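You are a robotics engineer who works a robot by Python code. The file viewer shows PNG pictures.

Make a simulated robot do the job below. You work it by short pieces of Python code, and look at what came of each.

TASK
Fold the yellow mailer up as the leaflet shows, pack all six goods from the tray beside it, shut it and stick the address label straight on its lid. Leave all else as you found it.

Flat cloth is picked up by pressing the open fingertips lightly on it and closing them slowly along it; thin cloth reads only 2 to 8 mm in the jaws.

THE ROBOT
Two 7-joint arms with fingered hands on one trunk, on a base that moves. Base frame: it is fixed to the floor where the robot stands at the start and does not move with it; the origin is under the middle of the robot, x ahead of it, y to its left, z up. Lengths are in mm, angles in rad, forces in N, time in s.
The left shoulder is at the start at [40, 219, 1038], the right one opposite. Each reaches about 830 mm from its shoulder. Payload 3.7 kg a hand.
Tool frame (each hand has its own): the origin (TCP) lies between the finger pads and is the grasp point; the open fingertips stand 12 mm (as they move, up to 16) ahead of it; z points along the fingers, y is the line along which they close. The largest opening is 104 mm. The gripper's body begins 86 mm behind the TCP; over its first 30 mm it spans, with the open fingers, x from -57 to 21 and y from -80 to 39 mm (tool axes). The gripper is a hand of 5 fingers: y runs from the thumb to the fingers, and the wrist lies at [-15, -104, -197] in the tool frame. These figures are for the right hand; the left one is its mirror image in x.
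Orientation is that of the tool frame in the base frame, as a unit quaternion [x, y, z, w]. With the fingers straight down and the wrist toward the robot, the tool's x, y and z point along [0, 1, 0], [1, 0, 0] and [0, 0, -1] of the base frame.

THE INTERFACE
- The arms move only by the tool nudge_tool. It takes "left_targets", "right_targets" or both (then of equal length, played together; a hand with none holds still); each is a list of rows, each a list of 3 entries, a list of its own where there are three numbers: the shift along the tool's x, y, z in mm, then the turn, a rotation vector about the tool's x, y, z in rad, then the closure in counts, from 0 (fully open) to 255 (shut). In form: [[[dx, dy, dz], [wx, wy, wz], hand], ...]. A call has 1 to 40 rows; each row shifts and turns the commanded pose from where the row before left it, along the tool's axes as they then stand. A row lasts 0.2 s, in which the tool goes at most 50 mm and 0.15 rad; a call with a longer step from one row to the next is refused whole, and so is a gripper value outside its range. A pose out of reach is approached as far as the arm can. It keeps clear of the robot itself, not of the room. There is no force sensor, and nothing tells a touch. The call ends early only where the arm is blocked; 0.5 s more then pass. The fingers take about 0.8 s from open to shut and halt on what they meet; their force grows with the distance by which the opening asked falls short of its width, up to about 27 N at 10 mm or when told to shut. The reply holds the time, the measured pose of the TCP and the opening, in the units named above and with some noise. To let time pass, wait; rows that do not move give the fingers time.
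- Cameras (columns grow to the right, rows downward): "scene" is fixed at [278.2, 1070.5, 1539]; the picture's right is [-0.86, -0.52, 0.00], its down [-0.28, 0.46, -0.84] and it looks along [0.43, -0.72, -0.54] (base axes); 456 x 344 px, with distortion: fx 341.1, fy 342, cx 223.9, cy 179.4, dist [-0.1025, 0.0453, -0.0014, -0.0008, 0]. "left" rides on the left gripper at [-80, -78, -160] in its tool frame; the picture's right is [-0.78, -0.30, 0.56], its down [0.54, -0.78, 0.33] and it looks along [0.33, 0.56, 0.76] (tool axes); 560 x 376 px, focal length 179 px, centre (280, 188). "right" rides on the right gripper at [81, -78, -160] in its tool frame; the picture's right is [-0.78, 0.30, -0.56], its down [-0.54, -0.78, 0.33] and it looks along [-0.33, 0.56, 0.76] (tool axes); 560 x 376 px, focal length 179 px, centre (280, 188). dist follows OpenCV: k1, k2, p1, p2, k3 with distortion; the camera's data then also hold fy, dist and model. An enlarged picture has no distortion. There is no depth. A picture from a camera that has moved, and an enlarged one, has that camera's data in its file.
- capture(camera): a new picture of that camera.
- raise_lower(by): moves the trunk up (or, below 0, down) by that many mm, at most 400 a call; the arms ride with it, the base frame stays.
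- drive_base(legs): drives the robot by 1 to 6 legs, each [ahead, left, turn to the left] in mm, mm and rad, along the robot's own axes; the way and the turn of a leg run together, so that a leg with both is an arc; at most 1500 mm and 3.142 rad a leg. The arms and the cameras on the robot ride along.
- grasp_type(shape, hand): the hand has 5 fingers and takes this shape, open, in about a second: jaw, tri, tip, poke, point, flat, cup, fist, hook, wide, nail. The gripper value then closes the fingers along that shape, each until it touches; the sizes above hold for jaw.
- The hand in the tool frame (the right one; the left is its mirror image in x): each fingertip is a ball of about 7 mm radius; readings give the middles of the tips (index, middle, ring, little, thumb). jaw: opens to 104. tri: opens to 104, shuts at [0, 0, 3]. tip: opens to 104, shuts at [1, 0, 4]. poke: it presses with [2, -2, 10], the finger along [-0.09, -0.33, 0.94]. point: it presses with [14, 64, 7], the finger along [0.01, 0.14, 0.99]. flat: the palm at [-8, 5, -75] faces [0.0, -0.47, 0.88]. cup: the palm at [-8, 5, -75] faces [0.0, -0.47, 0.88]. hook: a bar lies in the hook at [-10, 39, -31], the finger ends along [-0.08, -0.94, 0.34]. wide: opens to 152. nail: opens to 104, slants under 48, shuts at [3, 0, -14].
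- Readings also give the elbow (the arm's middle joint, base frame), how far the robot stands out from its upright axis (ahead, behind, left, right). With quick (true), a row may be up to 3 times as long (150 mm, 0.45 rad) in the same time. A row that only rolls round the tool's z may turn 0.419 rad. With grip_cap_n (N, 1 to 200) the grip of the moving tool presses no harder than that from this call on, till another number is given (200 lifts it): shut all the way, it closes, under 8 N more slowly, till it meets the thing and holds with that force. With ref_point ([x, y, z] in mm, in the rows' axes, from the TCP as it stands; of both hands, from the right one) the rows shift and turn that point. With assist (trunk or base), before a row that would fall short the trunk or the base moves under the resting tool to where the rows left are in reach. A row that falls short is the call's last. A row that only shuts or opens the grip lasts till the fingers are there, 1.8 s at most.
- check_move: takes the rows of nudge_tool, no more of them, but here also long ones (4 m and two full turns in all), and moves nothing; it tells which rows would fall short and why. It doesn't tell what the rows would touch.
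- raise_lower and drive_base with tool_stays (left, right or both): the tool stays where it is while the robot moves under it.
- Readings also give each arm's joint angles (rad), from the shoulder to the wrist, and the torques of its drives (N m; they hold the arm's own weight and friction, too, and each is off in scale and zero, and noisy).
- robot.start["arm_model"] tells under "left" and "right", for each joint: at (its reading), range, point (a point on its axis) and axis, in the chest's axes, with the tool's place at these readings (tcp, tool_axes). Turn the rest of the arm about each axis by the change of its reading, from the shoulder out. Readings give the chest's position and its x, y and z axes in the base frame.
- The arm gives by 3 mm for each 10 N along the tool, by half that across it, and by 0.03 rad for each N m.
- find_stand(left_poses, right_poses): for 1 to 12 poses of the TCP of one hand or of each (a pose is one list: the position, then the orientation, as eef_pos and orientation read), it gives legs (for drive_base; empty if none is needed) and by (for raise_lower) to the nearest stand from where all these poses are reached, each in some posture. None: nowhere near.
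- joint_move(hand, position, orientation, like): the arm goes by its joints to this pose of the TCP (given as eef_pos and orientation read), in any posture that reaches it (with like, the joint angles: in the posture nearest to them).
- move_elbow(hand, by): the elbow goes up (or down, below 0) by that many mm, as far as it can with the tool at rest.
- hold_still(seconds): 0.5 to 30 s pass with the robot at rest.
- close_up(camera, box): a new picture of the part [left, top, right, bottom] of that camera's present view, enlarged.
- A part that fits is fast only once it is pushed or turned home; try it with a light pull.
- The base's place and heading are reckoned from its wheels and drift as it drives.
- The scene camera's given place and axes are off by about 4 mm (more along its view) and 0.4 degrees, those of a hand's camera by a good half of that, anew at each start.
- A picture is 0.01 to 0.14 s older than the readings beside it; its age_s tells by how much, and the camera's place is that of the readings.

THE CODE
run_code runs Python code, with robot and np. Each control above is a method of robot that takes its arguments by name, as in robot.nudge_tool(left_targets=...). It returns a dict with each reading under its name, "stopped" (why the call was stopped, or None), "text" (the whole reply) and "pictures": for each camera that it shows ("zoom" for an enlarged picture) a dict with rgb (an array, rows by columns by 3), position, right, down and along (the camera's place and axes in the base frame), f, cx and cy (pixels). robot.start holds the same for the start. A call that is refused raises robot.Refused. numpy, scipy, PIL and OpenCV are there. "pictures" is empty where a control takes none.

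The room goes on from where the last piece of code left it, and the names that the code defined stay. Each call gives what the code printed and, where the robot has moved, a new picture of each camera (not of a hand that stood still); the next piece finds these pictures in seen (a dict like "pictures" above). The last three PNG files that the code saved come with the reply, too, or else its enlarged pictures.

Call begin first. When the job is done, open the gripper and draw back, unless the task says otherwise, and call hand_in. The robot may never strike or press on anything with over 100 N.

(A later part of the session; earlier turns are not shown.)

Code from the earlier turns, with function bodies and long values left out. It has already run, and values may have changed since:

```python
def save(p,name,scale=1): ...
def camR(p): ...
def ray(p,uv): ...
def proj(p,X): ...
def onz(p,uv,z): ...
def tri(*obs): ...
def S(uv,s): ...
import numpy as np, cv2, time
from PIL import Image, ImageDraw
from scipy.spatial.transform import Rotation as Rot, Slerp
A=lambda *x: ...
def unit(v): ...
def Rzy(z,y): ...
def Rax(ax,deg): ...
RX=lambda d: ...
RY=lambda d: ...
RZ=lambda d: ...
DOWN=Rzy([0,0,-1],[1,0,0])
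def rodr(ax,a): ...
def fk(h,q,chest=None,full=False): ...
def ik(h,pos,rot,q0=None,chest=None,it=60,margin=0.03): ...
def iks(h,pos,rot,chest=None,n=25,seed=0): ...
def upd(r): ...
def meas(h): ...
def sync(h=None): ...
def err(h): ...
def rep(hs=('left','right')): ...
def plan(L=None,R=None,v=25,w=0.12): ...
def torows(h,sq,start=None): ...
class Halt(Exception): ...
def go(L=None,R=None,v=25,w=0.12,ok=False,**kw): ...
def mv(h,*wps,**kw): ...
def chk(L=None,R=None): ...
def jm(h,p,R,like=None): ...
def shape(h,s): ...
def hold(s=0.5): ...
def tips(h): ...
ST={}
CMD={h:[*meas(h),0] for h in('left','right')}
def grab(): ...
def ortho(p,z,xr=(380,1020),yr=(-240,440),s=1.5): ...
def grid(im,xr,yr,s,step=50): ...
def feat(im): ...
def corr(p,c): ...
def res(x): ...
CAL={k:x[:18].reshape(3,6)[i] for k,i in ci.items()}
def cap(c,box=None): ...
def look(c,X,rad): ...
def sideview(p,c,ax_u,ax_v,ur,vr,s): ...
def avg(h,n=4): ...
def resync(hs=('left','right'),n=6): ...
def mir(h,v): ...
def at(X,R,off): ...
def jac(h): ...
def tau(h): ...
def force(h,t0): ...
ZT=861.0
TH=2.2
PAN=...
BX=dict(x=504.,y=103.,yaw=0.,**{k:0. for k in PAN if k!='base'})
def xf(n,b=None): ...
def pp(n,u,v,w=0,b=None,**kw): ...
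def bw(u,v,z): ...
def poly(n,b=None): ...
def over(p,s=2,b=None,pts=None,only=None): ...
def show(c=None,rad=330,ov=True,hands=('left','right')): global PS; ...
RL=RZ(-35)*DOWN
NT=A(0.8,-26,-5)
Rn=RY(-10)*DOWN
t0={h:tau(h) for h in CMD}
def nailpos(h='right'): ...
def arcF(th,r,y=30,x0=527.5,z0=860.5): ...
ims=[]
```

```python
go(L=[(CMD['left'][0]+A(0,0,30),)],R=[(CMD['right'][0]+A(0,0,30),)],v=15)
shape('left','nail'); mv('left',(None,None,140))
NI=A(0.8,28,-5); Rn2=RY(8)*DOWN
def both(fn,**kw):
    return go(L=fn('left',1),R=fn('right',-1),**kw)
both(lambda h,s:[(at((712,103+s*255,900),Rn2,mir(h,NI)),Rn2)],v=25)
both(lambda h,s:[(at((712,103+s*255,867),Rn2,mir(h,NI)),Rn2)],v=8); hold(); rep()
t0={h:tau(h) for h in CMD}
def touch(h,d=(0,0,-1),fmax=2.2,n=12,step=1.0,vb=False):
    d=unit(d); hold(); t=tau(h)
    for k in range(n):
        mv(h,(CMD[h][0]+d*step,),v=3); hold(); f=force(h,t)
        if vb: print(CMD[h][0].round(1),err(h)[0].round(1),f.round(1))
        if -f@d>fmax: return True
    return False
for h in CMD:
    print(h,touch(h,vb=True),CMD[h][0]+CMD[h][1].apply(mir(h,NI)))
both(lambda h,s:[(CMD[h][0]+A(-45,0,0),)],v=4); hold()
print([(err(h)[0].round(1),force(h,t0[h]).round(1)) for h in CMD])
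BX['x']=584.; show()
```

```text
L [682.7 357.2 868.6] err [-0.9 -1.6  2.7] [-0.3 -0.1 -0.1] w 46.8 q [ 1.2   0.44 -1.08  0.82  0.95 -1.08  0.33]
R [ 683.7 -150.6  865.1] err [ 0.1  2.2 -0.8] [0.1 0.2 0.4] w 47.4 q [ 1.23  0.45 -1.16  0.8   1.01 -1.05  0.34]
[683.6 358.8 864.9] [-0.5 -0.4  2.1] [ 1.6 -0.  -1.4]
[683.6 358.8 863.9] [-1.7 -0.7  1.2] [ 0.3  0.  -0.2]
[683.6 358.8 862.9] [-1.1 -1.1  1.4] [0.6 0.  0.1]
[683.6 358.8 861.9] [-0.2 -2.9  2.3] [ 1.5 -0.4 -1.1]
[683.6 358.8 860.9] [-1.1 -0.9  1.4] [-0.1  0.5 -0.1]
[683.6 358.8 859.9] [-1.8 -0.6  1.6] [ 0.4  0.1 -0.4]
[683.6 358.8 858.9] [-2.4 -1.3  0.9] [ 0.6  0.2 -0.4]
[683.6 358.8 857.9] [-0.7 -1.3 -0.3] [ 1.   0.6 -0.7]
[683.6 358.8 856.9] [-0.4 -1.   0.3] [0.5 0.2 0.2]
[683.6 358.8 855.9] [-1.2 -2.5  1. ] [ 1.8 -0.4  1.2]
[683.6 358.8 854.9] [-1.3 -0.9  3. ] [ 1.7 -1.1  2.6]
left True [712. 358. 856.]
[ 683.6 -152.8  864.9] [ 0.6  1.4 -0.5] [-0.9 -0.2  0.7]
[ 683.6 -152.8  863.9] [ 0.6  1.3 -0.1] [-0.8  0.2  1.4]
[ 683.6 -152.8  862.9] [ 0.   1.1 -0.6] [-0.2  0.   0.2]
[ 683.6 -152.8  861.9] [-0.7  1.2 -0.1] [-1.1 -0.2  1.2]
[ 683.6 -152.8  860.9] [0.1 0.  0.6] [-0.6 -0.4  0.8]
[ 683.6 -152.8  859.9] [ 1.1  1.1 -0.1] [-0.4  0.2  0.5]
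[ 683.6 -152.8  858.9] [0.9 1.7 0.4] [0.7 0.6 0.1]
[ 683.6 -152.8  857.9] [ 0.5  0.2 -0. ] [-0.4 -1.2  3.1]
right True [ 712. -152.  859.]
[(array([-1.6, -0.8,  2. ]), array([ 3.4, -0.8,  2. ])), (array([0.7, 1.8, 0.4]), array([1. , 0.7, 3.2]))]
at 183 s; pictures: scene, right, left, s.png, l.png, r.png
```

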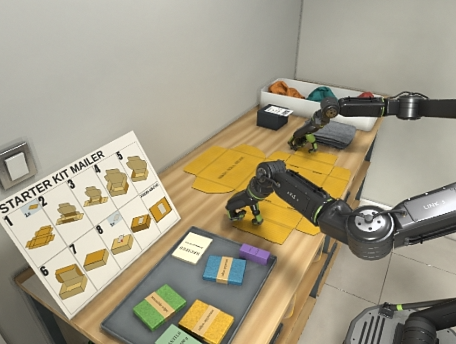

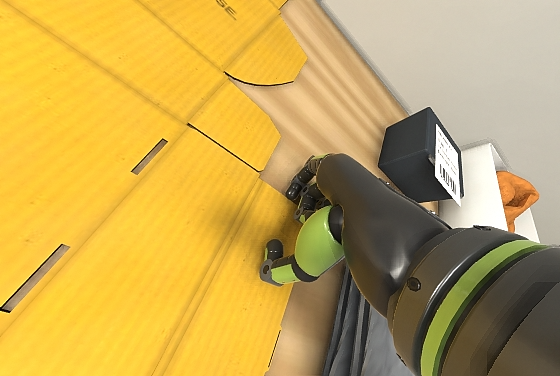

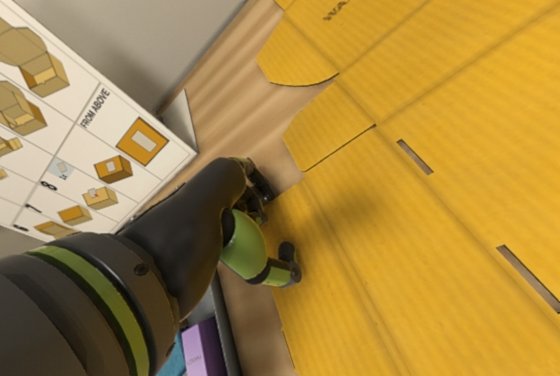

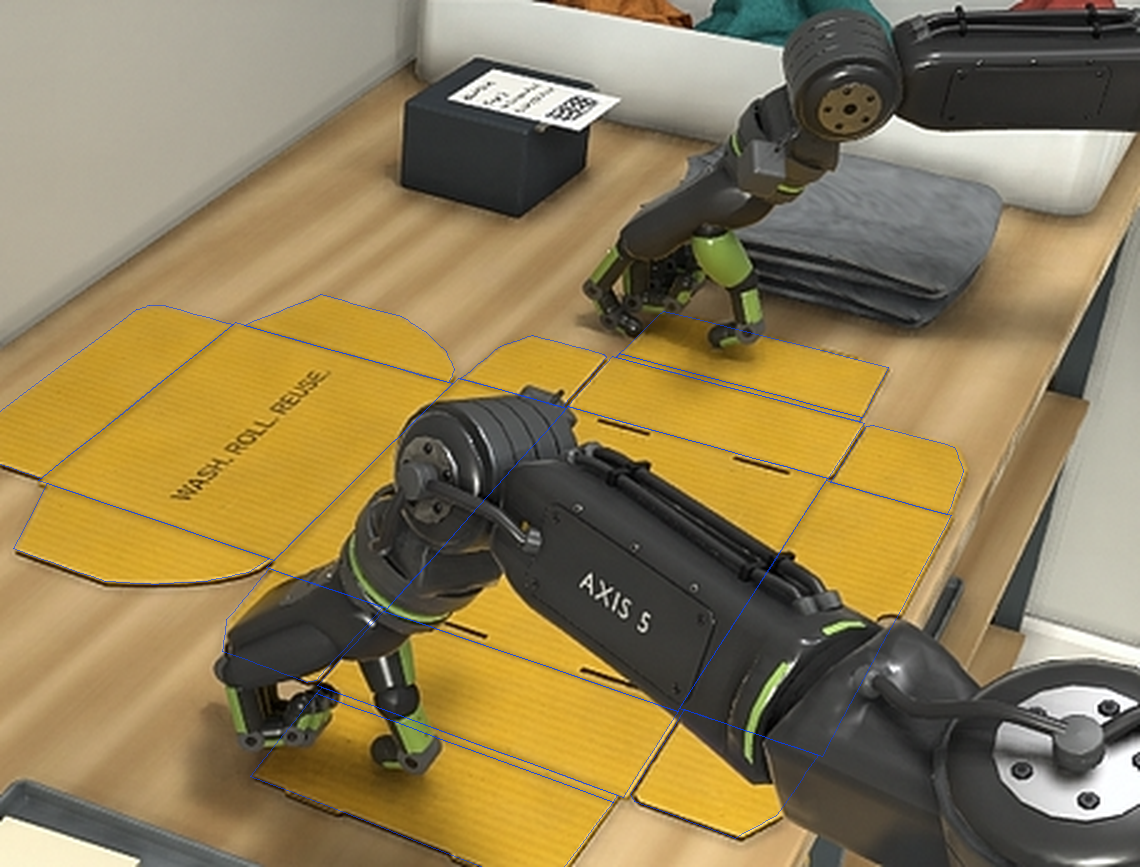

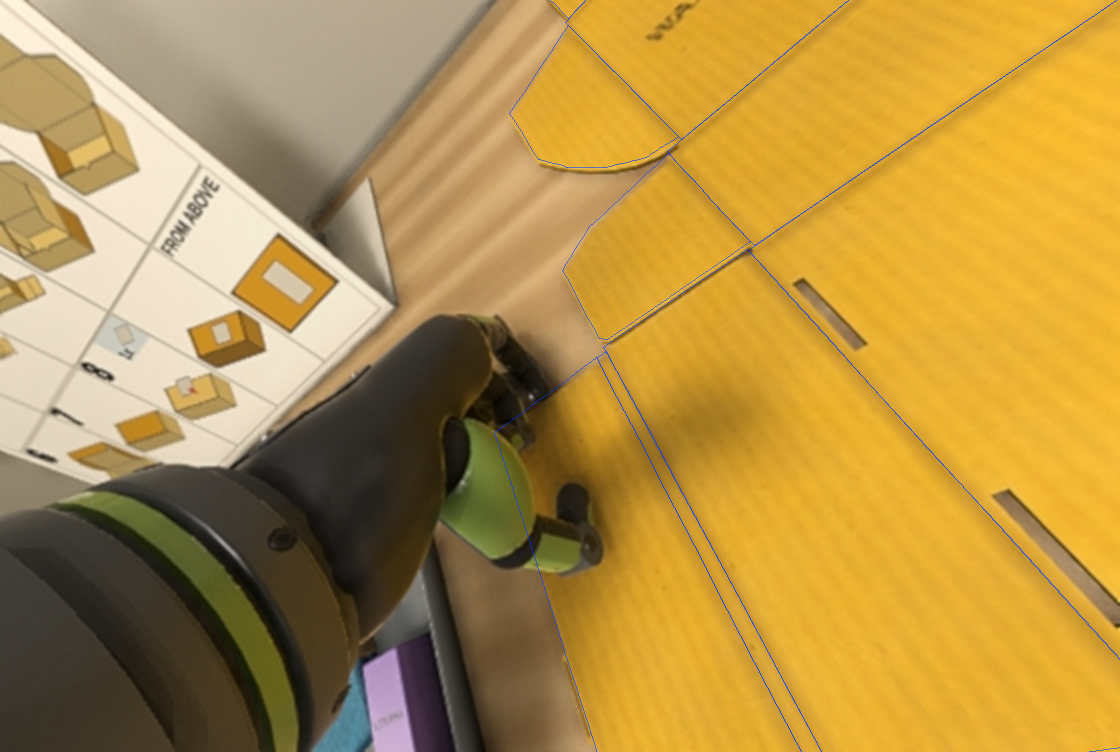

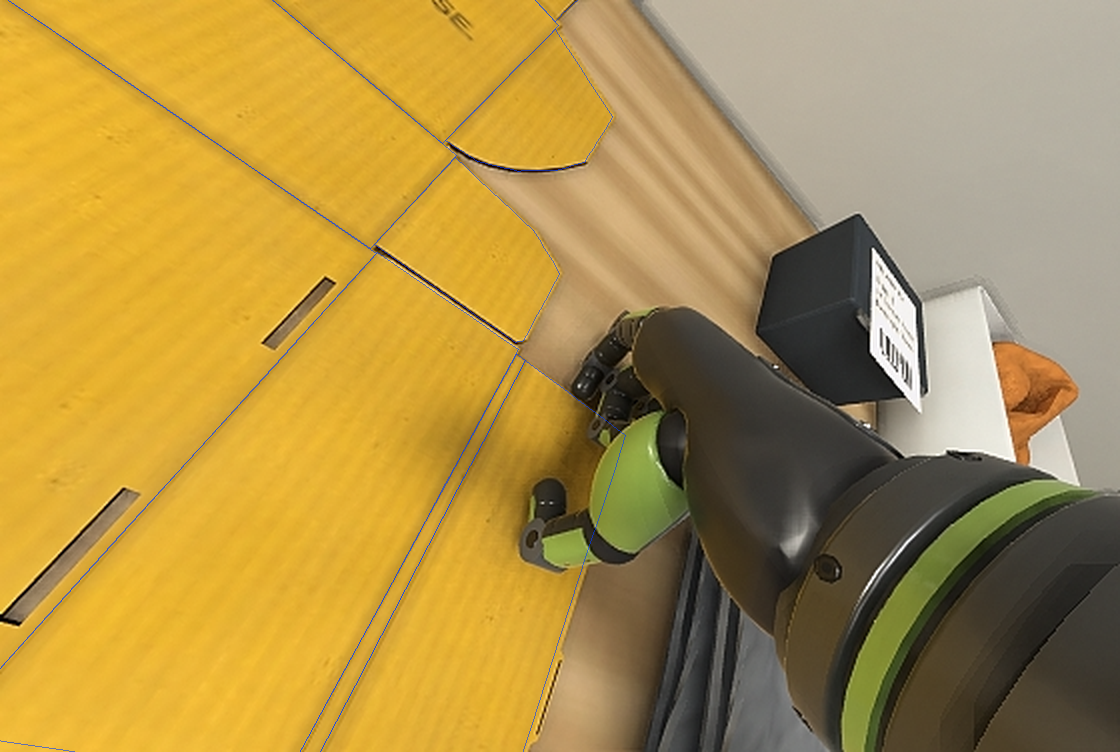

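```python
both(lambda h,s:[(CMD[h][0]+A(-90,0,0),)],v=6); hold()
both(lambda h,s:[(CMD[h][0]+A(6,0,0),),(CMD[h][0]+A(6,0,50),)],v=10)
BX['x']=494.
shape('left','jaw'); shape('right','flat'); print(ST['right_fingertips'])
FD=unit([0,.82,.57]); FN=unit([0,-.57,.82])  # flat hand: finger direction, palm normal
FT=A(-11.6,106.5,-20.2)
def Rflat(d,n):
    d=unit(d); n=unit(A(n)-d*(A(n)@d))
    return Rot.from_matrix(np.stack([np.cross(d,n),d,n],1)@np.stack([np.cross(FD,FN),FD,FN],1).T)
def dirv(yaw,pitch): 
    y,p=np.radians([yaw,pitch]); return A(np.cos(y)*np.cos(p),np.sin(y)*np.cos(p),-np.sin(p))
for yaw in (0,30,45):
  for x in (315,355):
    R=Rflat(dirv(yaw,25),(0,0,-1)); P=at((x,50,838),R,FT)
    s=iks('right',P,R); print(yaw,x,(P+R.apply([-15,-104,-197])).round(0),len(s),s[:1])
show()
```

```text
[[11.0, 94.7, -22.3], [-11.1, 100.5, -13.2], [-31.5, 88.1, -15.9], [-55.1, 68.1, -29.0], [47.4, 52.7, -45.7]]
0 315 [ 77.  47. 976.] 8 [(np.float64(0.16), array([-0.833, -0.037, -0.721,  2.357, -0.943, -0.945,  0.574]), array([-181.382,  -92.129,  966.058]))]
0 355 [117.  47. 976.] 11 [(np.float64(0.19), array([-0.713, -0.114, -0.653,  2.328, -0.817, -0.992,  0.446]), array([-150.503,  -68.947,  942.35 ]))]
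30 315 [111. -72. 976.] 0 []
30 355 [151. -72. 976.] 10 [(np.float64(0.06), array([-0.701, -0.315, -0.062,  2.457,  0.282, -1.135, -0.812]), array([-136.263,  -17.612,  946.937]))]
45 315 [ 149. -120.  976.] 11 [(np.float64(0.04), array([-0.643, -0.347,  0.186,  2.474,  0.587, -1.431, -1.155]), array([-120.986,  -12.439,  938.503]))]
45 355 [ 189. -120.  976.] 16 [(np.float64(0.11), array([-0.512,  0.09 , -0.028,  2.402,  0.584, -1.245, -0.699]), array([ -94.528, -145.047,  904.909]))]
at 195 s; pictures: scene, right, left, s.png, l.png, r.png
```

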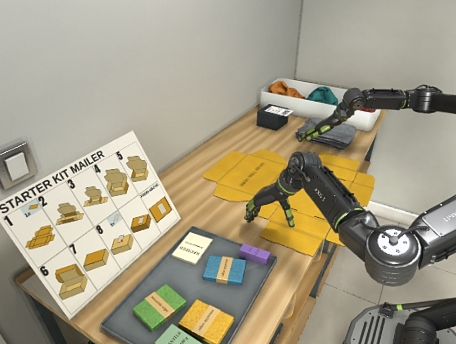

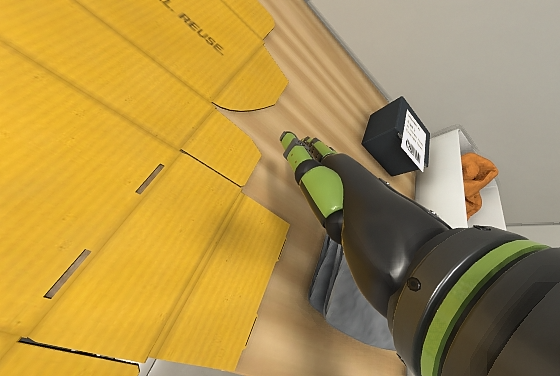

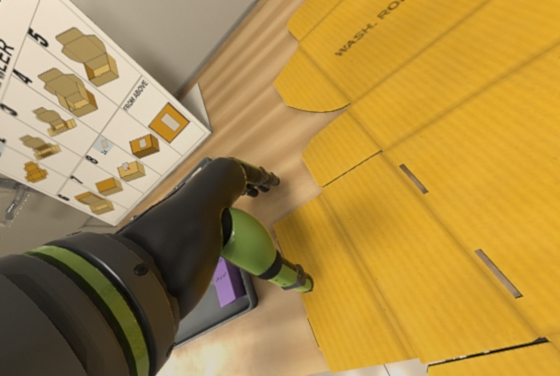

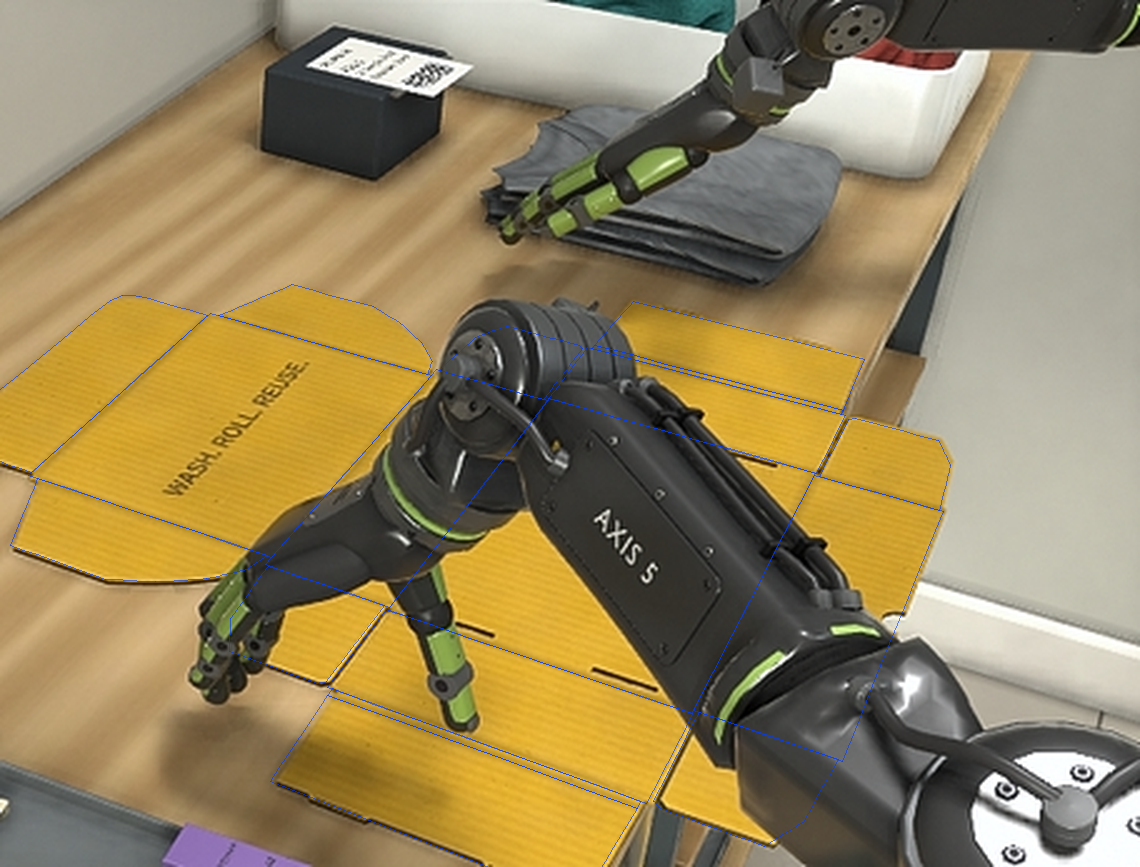

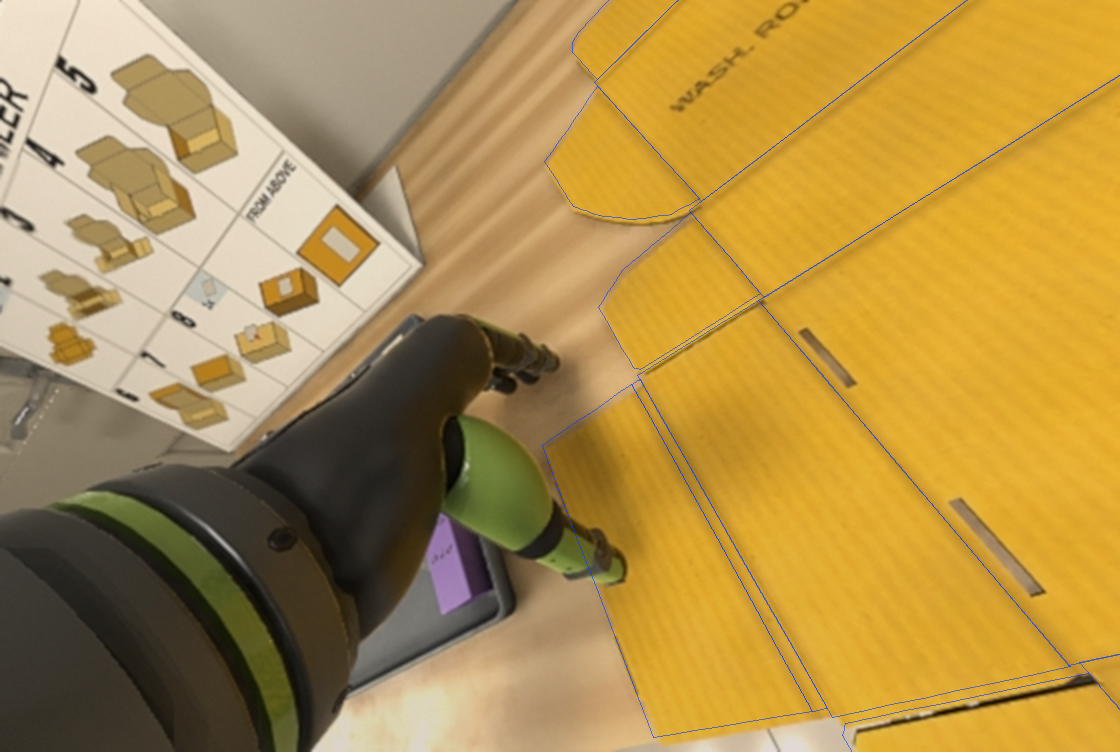

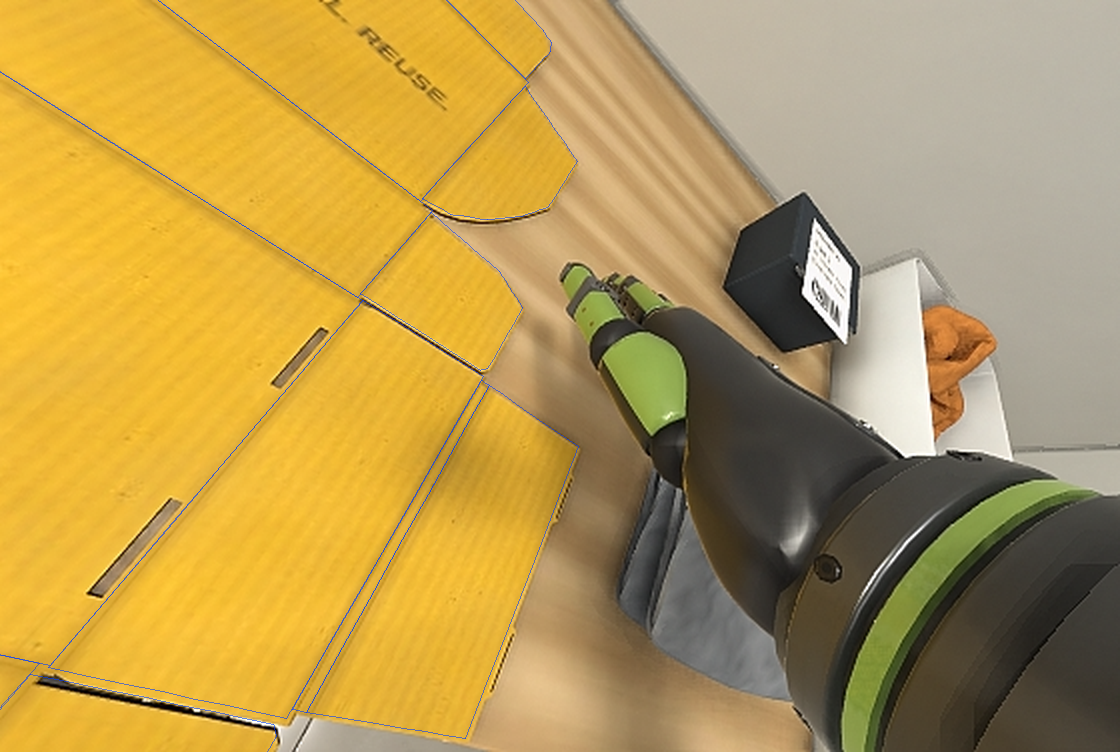

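```python
lib4=r'''
from scipy.ndimage import map_coordinates
from matplotlib.path import Path as _MP
'''
try: exec(lib4)
except Exception as e: print(e)
lib4=r'''
from scipy.ndimage import map_coordinates
def inpoly(Q,P):
    P=np.asarray(P,float); x,y=Q[:,0][:,None],Q[:,1][:,None]; a=P[None]; b=np.roll(P,-1,0)[None]
    c=((a[...,1]>y)!=(b[...,1]>y))&(x<(b[...,0]-a[...,0])*(y-a[...,1])/(b[...,1]-a[...,1]+1e-12)+a[...,0])
    return c.sum(1)%2==1
SAMP={}
for n in PAN:
    P=np.array(PAN[n][3],float); L=[];T=[]
    for a,c in zip(P,np.roll(P,-1,0)):
        k=max(1,int(np.linalg.norm(c-a)/5))
        for j in range(k): L.append(np.r_[a+(c-a)*(j+.5)/k,0]); T.append(np.r_[unit(c-a),0])
    SAMP[n]=(np.array(L),np.array(T))
def prep(p,sig=1.0):
    f=p['rgb'].astype(np.float32); hsv=cv2.cvtColor(p['rgb'],cv2.COLOR_RGB2HSV)
    yel=((hsv[...,0]>12)&(hsv[...,0]<30)&(hsv[...,1]>170)&(hsv[...,2]>40)).astype(np.uint8)
    rob=((hsv[...,1]<70)&(hsv[...,2]<110))|((hsv[...,0]>=31)&(hsv[...,0]<70)&(hsv[...,1]>80))|(hsv[...,2]<55)
    rob=cv2.dilate(cv2.morphologyEx(rob.astype(np.uint8),cv2.MORPH_OPEN,np.ones((5,5))),np.ones((7,7)))
    m=(cv2.dilate(yel,np.ones((7,7)))>0)&(rob==0)
    ch=[cv2.GaussianBlur(np.log(f[...,0]+10),(0,0),sig),cv2.GaussianBlur(0.6*np.log((f[...,2]+15)/(f[...,0]+15)),(0,0),sig)]
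    return [(cv2.Sobel(c,cv2.CV_32F,1,0)/8*m*sig,cv2.Sobel(c,cv2.CV_32F,0,1)/8*m*sig) for c in ch]
def score(ps,Gs,b,names):
    T={n:xf(n,b) for n in PAN}; X=np.vstack([SAMP[n][0]@T[n][0].T+T[n][1] for n in names]); D=np.vstack([SAMP[n][1]@T[n][0].T for n in names]); tot=0
    for p,G in zip(ps,Gs):
        uv=proj(p,X); H,W=p['rgb'].shape[:2]; ok=(uv[:,0]>1)&(uv[:,0]<W-2)&(uv[:,1]>1)&(uv[:,1]<H-2)
        if not ok.any(): continue
        x=X[ok]; uv=uv[ok]; o=A(p['position']); vis=np.ones(len(x),bool)
        for n,(R,t) in T.items():
            ol=(o-t)@R; xl=(x-t)@R; c=(np.sign(ol[2])*xl[:,2]<-3)
            if c.any():
                s=ol[2]/(ol[2]-xl[c,2]); q=ol[:2]+s[:,None]*(xl[c,:2]-ol[:2]); i=np.where(c)[0]; vis[i[inpoly(q,PAN[n][3])]]=False
        d=proj(p,x+D[ok])-uv; d/=np.linalg.norm(d,axis=1)[:,None]+1e-9; e=0
        for gx,gy in G:
            a=map_coordinates(gx,uv.T[::-1],order=1); c=map_coordinates(gy,uv.T[::-1],order=1)
            e=e+np.maximum(0,abs(-a*d[:,1]+c*d[:,0])-abs(a*d[:,0]+c*d[:,1]))
        tot+=(np.sqrt(np.minimum(e,0.12)+0.003)-0.075)[vis].sum()
    return tot
def kids(n): return [n]+[k for m in PAN if PAN[m][0]==n for k in kids(m)]
def fit(keys,ps=None,rng=None,rounds=2,vb=True):
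    ps=list(PS.values()) if ps is None else ps; rng=rng or {}
    for it in range(rounds):
        Gs=[prep(p,1.6 if it==0 else 1.0) for p in ps]
        for k in keys:
            pose=k in('x','y','yaw'); r=rng.get(k,{'x':8,'y':8,'yaw':3}.get(k,15)) if it==0 else {'x':2,'y':2,'yaw':.8}.get(k,3)
            names=list(PAN) if pose else (kids(k) if k not in('B','lid') or it else [k]+(['eBL','eBR'] if k=='B' else []))
            vals=BX[k]+np.linspace(-r,r,max(17,int(2*r/1.2)+1)); sc=[score(ps,Gs,dict(BX,**{k:v}),names) for v in vals]
            BX[k]=float(vals[int(np.argmax(sc))])
    if vb: print({k:round(BX[k],1) for k in keys})
SOFF=np.zeros(3)
def shiftcam(p,s):
    q=dict(p); R=RZ(s[2]); c=A(550,100,0); q['position']=c+R.apply(A(p['position'])-c)+A(s[0],s[1],0)
    for k in('right','down','along'): q[k]=R.apply(A(p[k]))
    return q
def cap(c,box=None):
    r=robot.capture(camera=c) if box is None else robot.close_up(camera=c,box=[int(b) for b in box])
    p=dict(r['pictures'][c if box is None else 'zoom']); p['cam']=c; p=corr(p,CAL[c])
    return shiftcam(p,SOFF) if c=='scene' else p
def regscene():
    p=PS['scene']; s=np.zeros(3)
    for it,sig in enumerate((2,1.2,1)):
        G=[prep(p,sig)]
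        for i,r in enumerate((10,10,2) if it==0 else (2.5,2.5,.6)):
            vals=s[i]+np.linspace(-r,r,21); sc=[score([shiftcam(p,np.where(np.arange(3)==i,v,s))],G,BX,list(PAN)) for v in vals]; s[i]=vals[int(np.argmax(sc))]
    SOFF[:]+=s; PS['scene']=shiftcam(p,s); print('scene off',SOFF)
def snap(c=None,rad=330,hands=('left','right')):
    global PS
    PS={'scene':look('scene',bw(40,0,60) if c is None else c,rad*0.75)}
    for h in hands: PS[h]=cap(h)
def draw(ov=True):
    for k,p in PS.items():
        s=2.5 if k=='scene' else 2
        (over(p,s) if ov else Image.fromarray(p['rgb']).resize((int(p['rgb'].shape[1]*s),int(p['rgb'].shape[0]*s)),Image.LANCZOS)).save(k[0]+'.png')
def drive(a,l=0,t=0,**kw):
    e={h:(CMD[h][0]-meas(h)[0]) for h in CMD}
    r=upd(robot.drive_base(legs=[[a,l,t]],**kw)); print('drive',r['stopped'],r['robot x, y, heading']); hold(); sync()
def lift(by,**kw):
    r=upd(robot.raise_lower(by=by,**kw)); print('lift',r['stopped'],r['chest position']); hold(); sync()
'''
open('lib4.py','w').write(lib4); exec(lib4)
shape('right','jaw')
both(lambda h,s:[(A(700,103+s*230,1020),DOWN)],v=30)
drive(-220)
snap(); t=time.time(); fit(['x','y','yaw'],[PS['left'],PS['right']]); regscene(); print(time.time()-t); draw(); rep()
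```

```text
No module named 'matplotlib'
drive None [-222.8, 101.7, 0.005]
{'x': 487.8, 'y': 102.5, 'yaw': 0.1}
scene off [-2.75  3.   -0.2 ]
2.8773977756500244
L [ 475.5  332.6 1021.7] err [0. 0. 0.] [0. 0. 0.] w 97.2 q [ 1.38  0.48 -1.02  1.03  0.9  -1.27  0.45]
R [ 481. -125. 1020.] err [0. 0. 0.] [0. 0. 0.] w 103.2 q [ 1.42  0.48 -1.12  1.01  0.96 -1.23  0.46]
at 204 s; pictures: scene, right, left, s.png, l.png, r.png
```

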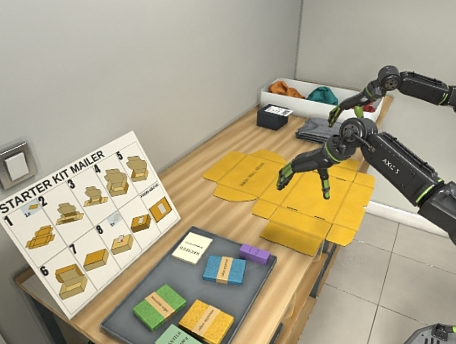

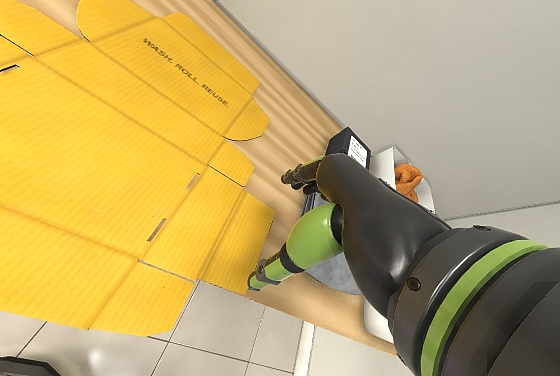

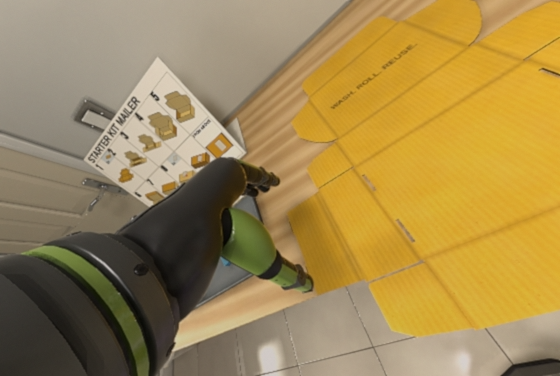

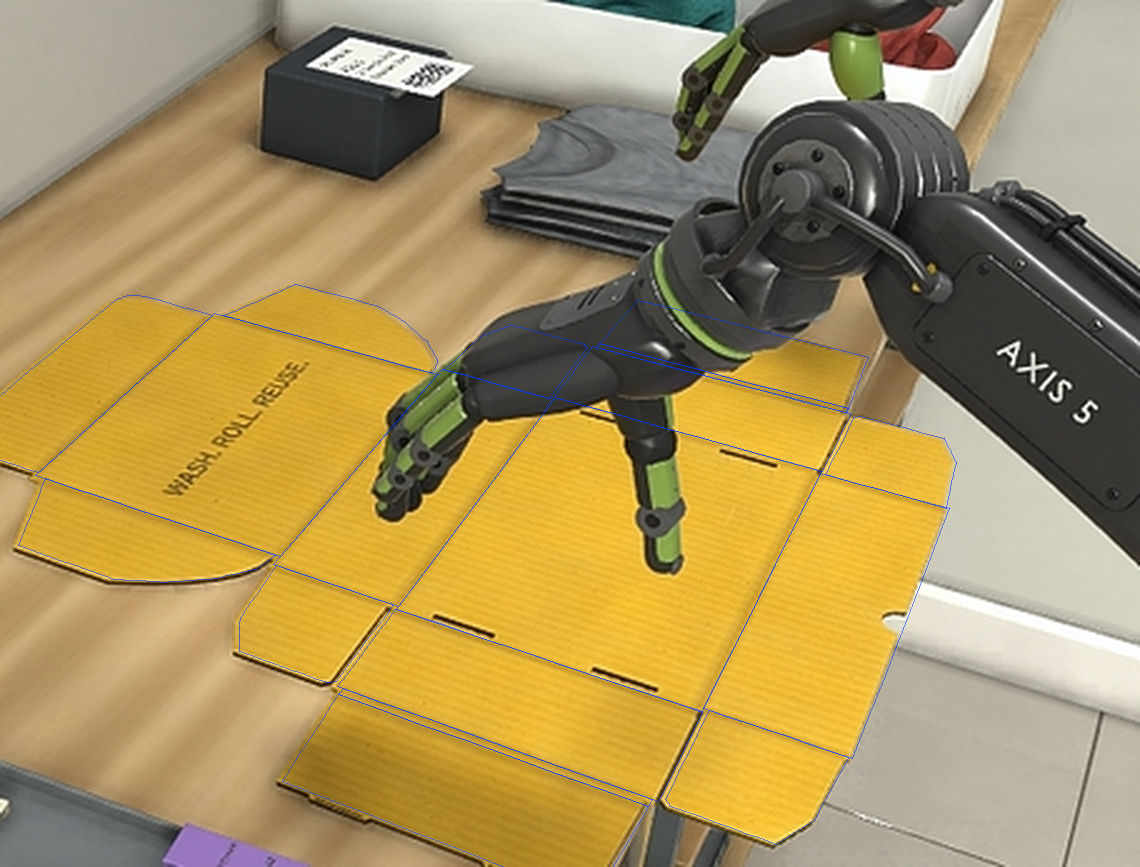

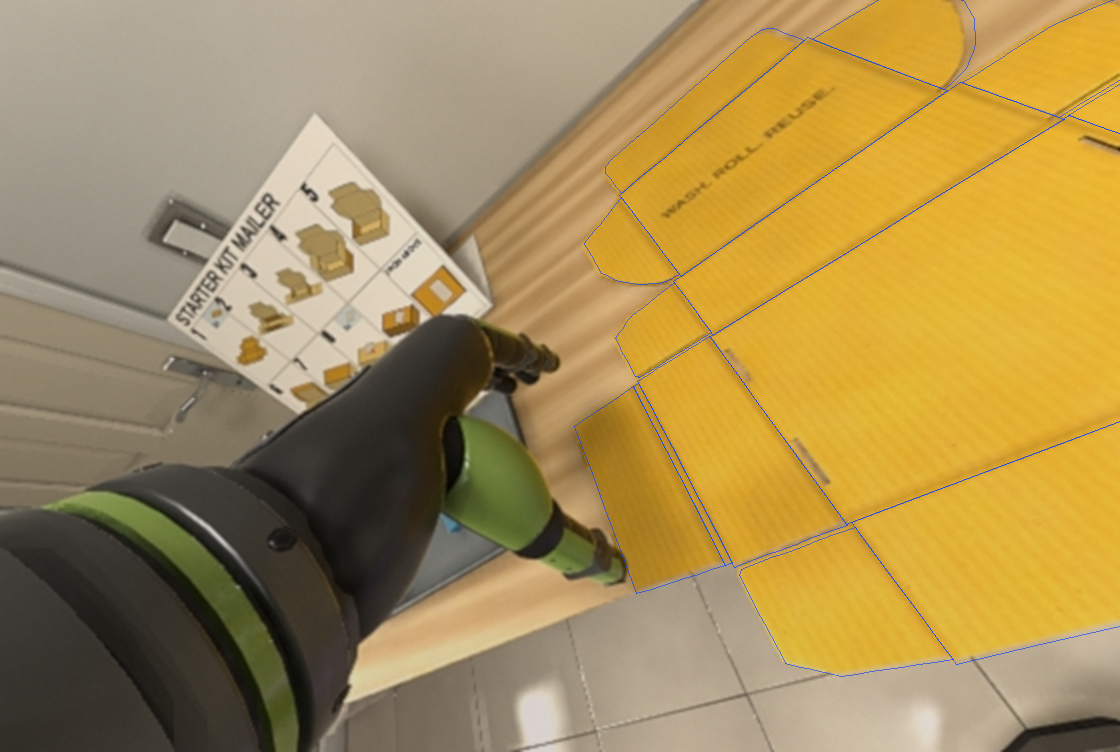

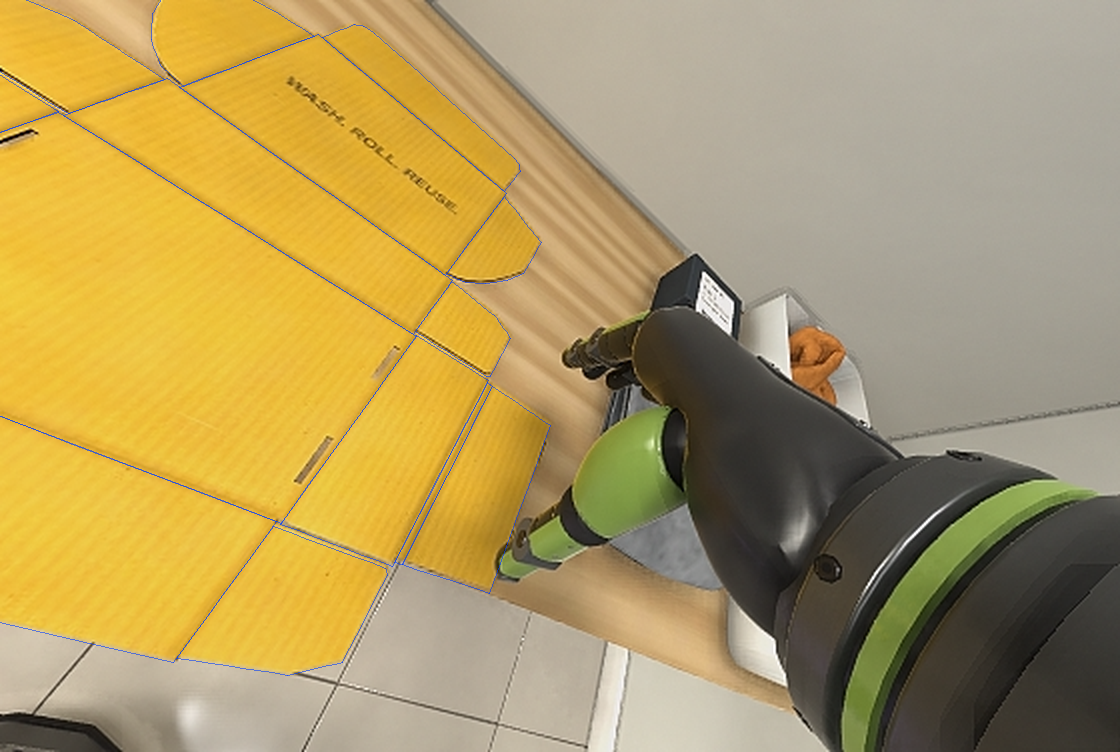

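```python
lib5=r'''
MCP=[(13,28,-76),(-9,30,-76),(-29,28,-78),(-47,22,-82),(5,-26,-90)]
CURL=[[(-9,31,-33),(-9,5,-32),(-9,-3,-48)],[(-27,28,-36),(-26,3,-38),(-25,-7,-56)],[(-42,24,-44),(-39,2,-46),(-37,-9,-62)]]
SK={'jaw0':[[(9,46,-35),(7,54,-13),(6,58,3)],[(-10,58,-42),(-11,62,-16),(-11,59,4)],[(-28,55,-45),(-28,60,-20),(-28,60,0)],[(-45,48,-55),(-44,55,-36),(-43,57,-19)],[(2,-42,-48),(1,-54,-16),(0,-60,2)]],
'jaw1':[[(9,21,-31),(7,12,-12),(6,5,3)],[(-10,31,-32),(-11,18,-11),(-11,6,4)],[(-28,29,-35),(-28,18,-14),(-28,6,0)],[(-45,26,-44),(-43,17,-26),(-42,8,-12)],[(2,-24,-46),(1,-12,-15),(0,-6,3)]],
'flat':[[(12,62,-50),(11,82,-34),(11,95,-22)],[(-10,67,-48),(-11,88,-32),(-11.5,104,-17)],[(-30,62,-50),(-32,80,-34),(-32,93,-20)],[(-50,50,-56),(-53,63,-43),(-55,72,-32)],[(25,10,-68),(38,38,-55),(44,55,-46)]],
'point':[[(13,48,-35),(13,56,-13),(13,58,3.5)]]+CURL+[[(10,-21,-46),(15,10,-24),(18,31,-27)]],
'poke':[[(8,16,-32),(5,7,-12),(2,0,3)]]+CURL+[[(5,-41,-50),(5,-20,-25),(6,-3,-41)]]}
SK['tip0']=[[(6,46,-35),(3,55,-13),(1,59,2)]]+CURL+[SK['jaw0'][4]]
SK['tip1']=[[(7,19,-31),(4,10,-12),(2,5,3)]]+CURL+[SK['jaw1'][4]]
_HC={}
def spheres(h,sh,g=0):
    key=(h,sh,int(g))
    if key in _HC: return _HC[key]
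    K=np.array(SK[sh],float) if sh in SK else np.array(SK[sh+'0'],float)*(1-g/255)+np.array(SK[sh+'1'],float)*g/255
    C=[];r=[];nm=[]
    def seg(a,b,ra,rb,n,st=7):
        a,b=A(a),A(b); k=int(np.linalg.norm(b-a)/st)+1
        for j in range(1,k+1): C.append(a+(b-a)*j/k); r.append(ra+(rb-ra)*j/k); nm.append(n)
    for i,n in enumerate(['index','middle','ring','little','thumb']):
        seg(MCP[i],K[i,0],15 if i==4 else 9,12 if i==4 else 8,n+'1'); seg(K[i,0],K[i,1],9 if i==4 else 8,8.5 if i==4 else 7.5,n+'2'); seg(K[i,1],K[i,2],7.5,7,n+'3')
    for x in(6,-17,-40): seg((x,-50,-122),(x,26,-80),19,14,'palm',12)
    seg((-15,-52,-125),(-15,-104,-197),34,42,'wrist',15); seg((40,-78,-160),(88,-86,-170),18,24,'cam',20)
    _HC[key]=(mir(h,np.array(C)),np.array(r),np.array(nm)); return _HC[key]
def pdist(X,n,b=None):
    R,t=xf(n,b); q=(X-t)@R; P=np.array(PAN[n][3],float); Q=np.roll(P,-1,0); e=Q-P
    s=np.clip(((q[:,None,:2]-P)*e).sum(-1)/(e*e).sum(-1),0,1); d=np.linalg.norm(q[:,None,:2]-P-s[...,None]*e,axis=-1).min(1)
    d[inpoly(q[:,:2],P)]=0; return np.hypot(d,q[:,2])-TH/2
XE=408.
def world(h,P,R,sh,g=0):
    C,r,nm=spheres(h,sh,g); return P+R.apply(C),r,nm
def clear(h,P,R,sh,g=0,b=None,lim=12):
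    X,r,nm=world(h,P,R,sh,g); out={}
    for n in PAN:
        d=pdist(X,n,b)-r; i=d.argmin()
        if d[i]<lim: out[n]=(round(float(d[i]),1),str(nm[i]))
    d=np.hypot(np.maximum(0,XE+SOFF[0]-X[:,0]),np.maximum(0,X[:,2]-ZT))-r; i=d.argmin()
    if d[i]<lim: out['table']=(round(float(d[i]),1),str(nm[i]))
    return out
def armsph(h,P,R,q0=None):
    q,e=ik(h,P,R,q0); J=fk(h,q,None,True)[2]
    return np.vstack([J[5]+(J[3]-J[5])*s for s in np.linspace(0,1,8)]),np.full(8,52.),q,e
def hh(L,R):
    a,ra,na=world('left',*L); b,rb,nb=world('right',*R)
    a2,r2,_,_=armsph('left',*L[:2]); b2,r3,_,_=armsph('right',*R[:2])
    a=np.vstack([a,a2]);ra=np.r_[ra,r2];na=np.r_[na,['arm']*8];b=np.vstack([b,b2]);rb=np.r_[rb,r3];nb=np.r_[nb,['arm']*8]
    d=np.linalg.norm(a[:,None]-b[None],axis=-1)-ra[:,None]-rb[None]; i,j=np.unravel_index(d.argmin(),d.shape); return round(float(d[i,j])),str(na[i]),str(nb[j])
def ypr(yaw=0,pitch=0,roll=0): return RZ(yaw+BX['yaw'])*RY(-pitch)*RX(roll)*DOWN
def lowest(h,R,sh,g=0):
    C,r,nm=spheres(h,sh,g); X=R.apply(C); i=(X[:,2]-r).argmin(); return X[i]-A(0,0,r[i]),nm[i]
def stand(h,X,R,sh,g=0): return A(X)-lowest(h,R,sh,g)[0]
'''
open('lib5.py','w').write(lib5); exec(lib5)
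lift(-70)
RH=ypr(-30,10); PH=stand('left',bw(20,75,TH),RH,'jaw',240); print(lowest('left',RH,'jaw',240),PH,iks('left',PH,RH)[:1])
Rf=Rflat(dirv(8,25),(0,0,-1)); FT=A(-11.5,104,-17)
for th in (-10,0,30,60,90,110,130):
    b=dict(BX,F=th); P=at(pp('F',-86.5-55,-50,-8,b),Rf,FT)
    print(th,P.round(0),clear('right',P,Rf,'flat',0,dict(BX,F=max(th,0))),clear('left',PH,RH,'jaw',240,b),hh((PH,RH,'jaw',240),(P,Rf,'flat',0)),ik('right',P,Rf))
```

```text
lift None [-217.0, 103.1, 1119.0]
(array([ -7.391,   4.25 , -11.49 ]), np.str_('thumb3')) [515.011 173.285 874.69 ] [(np.float64(0.54), array([ 1.254,  0.136, -0.9  ,  0.669,  1.016, -0.864, -0.178]), array([ 126.807,  350.358, 1032.852]))]
-10 [248.  50. 810.] {'F': (-6.4, 'middle2')} {'base': (0.0, 'thumb3'), 'table': (2.2, 'thumb3')} (160, 'cam', 'thumb3') (array([ 0.98 ,  0.572, -1.386,  2.066,  0.284, -1.429,  1.302]), 7.873404078887e-05)
0 [246.  50. 820.] {'F': (-7.6, 'ring3')} {'base': (0.0, 'thumb3'), 'table': (2.2, 'thumb3')} (153, 'cam', 'thumb3') (array([ 0.997,  0.574, -1.38 ,  2.087,  0.304, -1.453,  1.302]), 8.729577737421232e-05)
30 [249.  50. 848.] {'F': (-1.9, 'middle2')} {'base': (0.0, 'thumb3'), 'table': (2.2, 'thumb3')} (128, 'cam', 'thumb3') (array([ 1.058,  0.572, -1.351,  2.112,  0.38 , -1.497,  1.288]), 7.108099542419087e-05)
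60 [267.  50. 871.] {'F': (-0.1, 'middle3')} {'base': (0.0, 'thumb3'), 'table': (2.2, 'thumb3')} (101, 'cam', 'thumb3') (array([ 1.119,  0.562, -1.319,  2.074,  0.455, -1.495,  1.252]), 2.866334648665849e-05)
90 [293.  50. 883.] {'F': (-0.1, 'middle3')} {'base': (0.0, 'thumb3'), 'table': (2.2, 'thumb3')} (81, 'cam', 'thumb3') (array([ 1.155,  0.543, -1.294,  1.985,  0.502, -1.453,  1.197]), 9.652785005444071e-06)
110 [312.  50. 882.] {'F': (-0.1, 'middle3')} {'base': (0.0, 'thumb3'), 'table': (2.2, 'thumb3')} (76, 'cam', 'thumb3') (array([ 1.163,  0.526, -1.285,  1.912,  0.515, -1.41 ,  1.16 ]), 0.0009525497640409196)
130 [330.  50. 875.] {'F': (-0.1, 'middle3')} {'base': (0.0, 'thumb3'), 'table': (2.2, 'thumb3')} (80, 'cam', 'thumb2') (array([ 1.16 ,  0.508, -1.285,  1.835,  0.513, -1.358,  1.128]), 0.0003500053612519898)
at 208 s; pictures: scene, right, left
```

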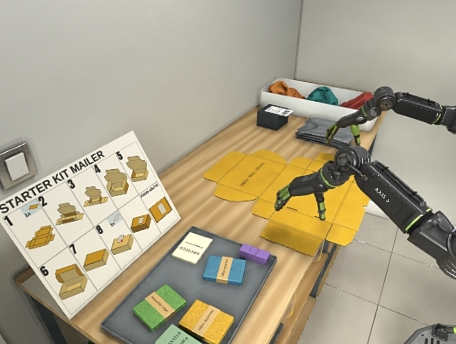

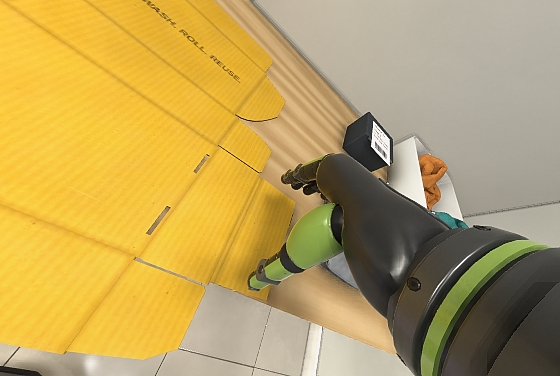

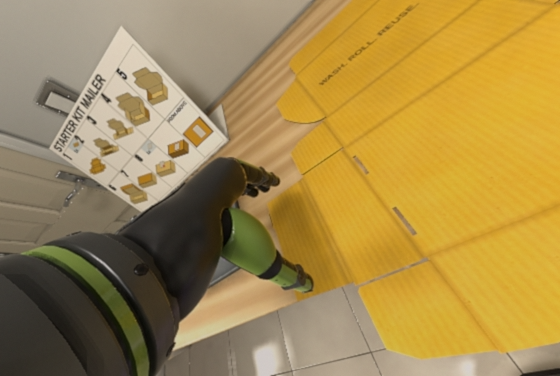

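```python
def tipsstand(h,X,R):
    T=R.apply(A(ST[h+'_fingertips'])); i=T[:,2].argmin(); return A(X)-A(0,0,T[i,2]-7)
def press(h,X,R,depth=3.0,above=40,v=25):
    P=tipsstand(h,X,R)
    mv(h,(P+A(0,0,above),R),v=v); mv(h,(P+A(0,0,6),R),v=12); hold(); e=err(h)[0]; t=tau(h); CMD[h][0]=CMD[h][0]+A(0,0,0.6*e[2])
    mv(h,(P-A(0,0,depth),R),v=4); hold(); f=force(h,t)
    for k in range(4):
        if f[2]>4.5: break
        mv(h,(CMD[h][0]-A(0,0,1.2),),v=4); hold(); f=force(h,t)
    print('press',h,f.round(1),CMD[h][0].round(1))
mv('left',(None,None,165)); shape('right','flat')
RH=ypr(-30,3); press('left',bw(0,75,TH),RH)
def tipF(th,r=55,v=-50,w=-8): return at(pp('F',-86.5-r,v,w,F=th),Rf,FT)
P0=tipF(-22)
mv('right',(P0+A(-45,-60,130),Rf),(P0+A(-45,0,20),Rf),(P0+A(-35,0,0),),v=25); mv('right',(P0,),v=10); hold(); rep(); t0['right']=tau('right')
mv('right',*[(tipF(t),) for t in range(-18,46,4)],v=5); hold(); print(force('right',t0['right']))
BX['F']=45; snap(rad=250); fit(['F','x','y','yaw']); draw()
```

```text
press left [-0.6  1.7  7. ] [487.6 177.5 871.4]
L [488.  175.3 876.1] err [ 0.4 -2.2  4.7] [ 0.1  0.  -0.2] w 37.0 q [ 1.3   0.18 -1.03  0.75  1.08 -0.99 -0.07]
R [252.4  49.4 802. ] err [-0.7 -0.4  2.4] [ 0.1  0.4 -0.2] w 0.2 q [ 0.99  0.57 -1.41  2.04  0.28 -1.4   1.32]
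[-2.414 -0.705 -2.096]
{'F': 31.8, 'x': 494.2, 'y': 100.5, 'yaw': 1.5}
at 228 s; pictures: scene, right, left, s.png, l.png, r.png
```

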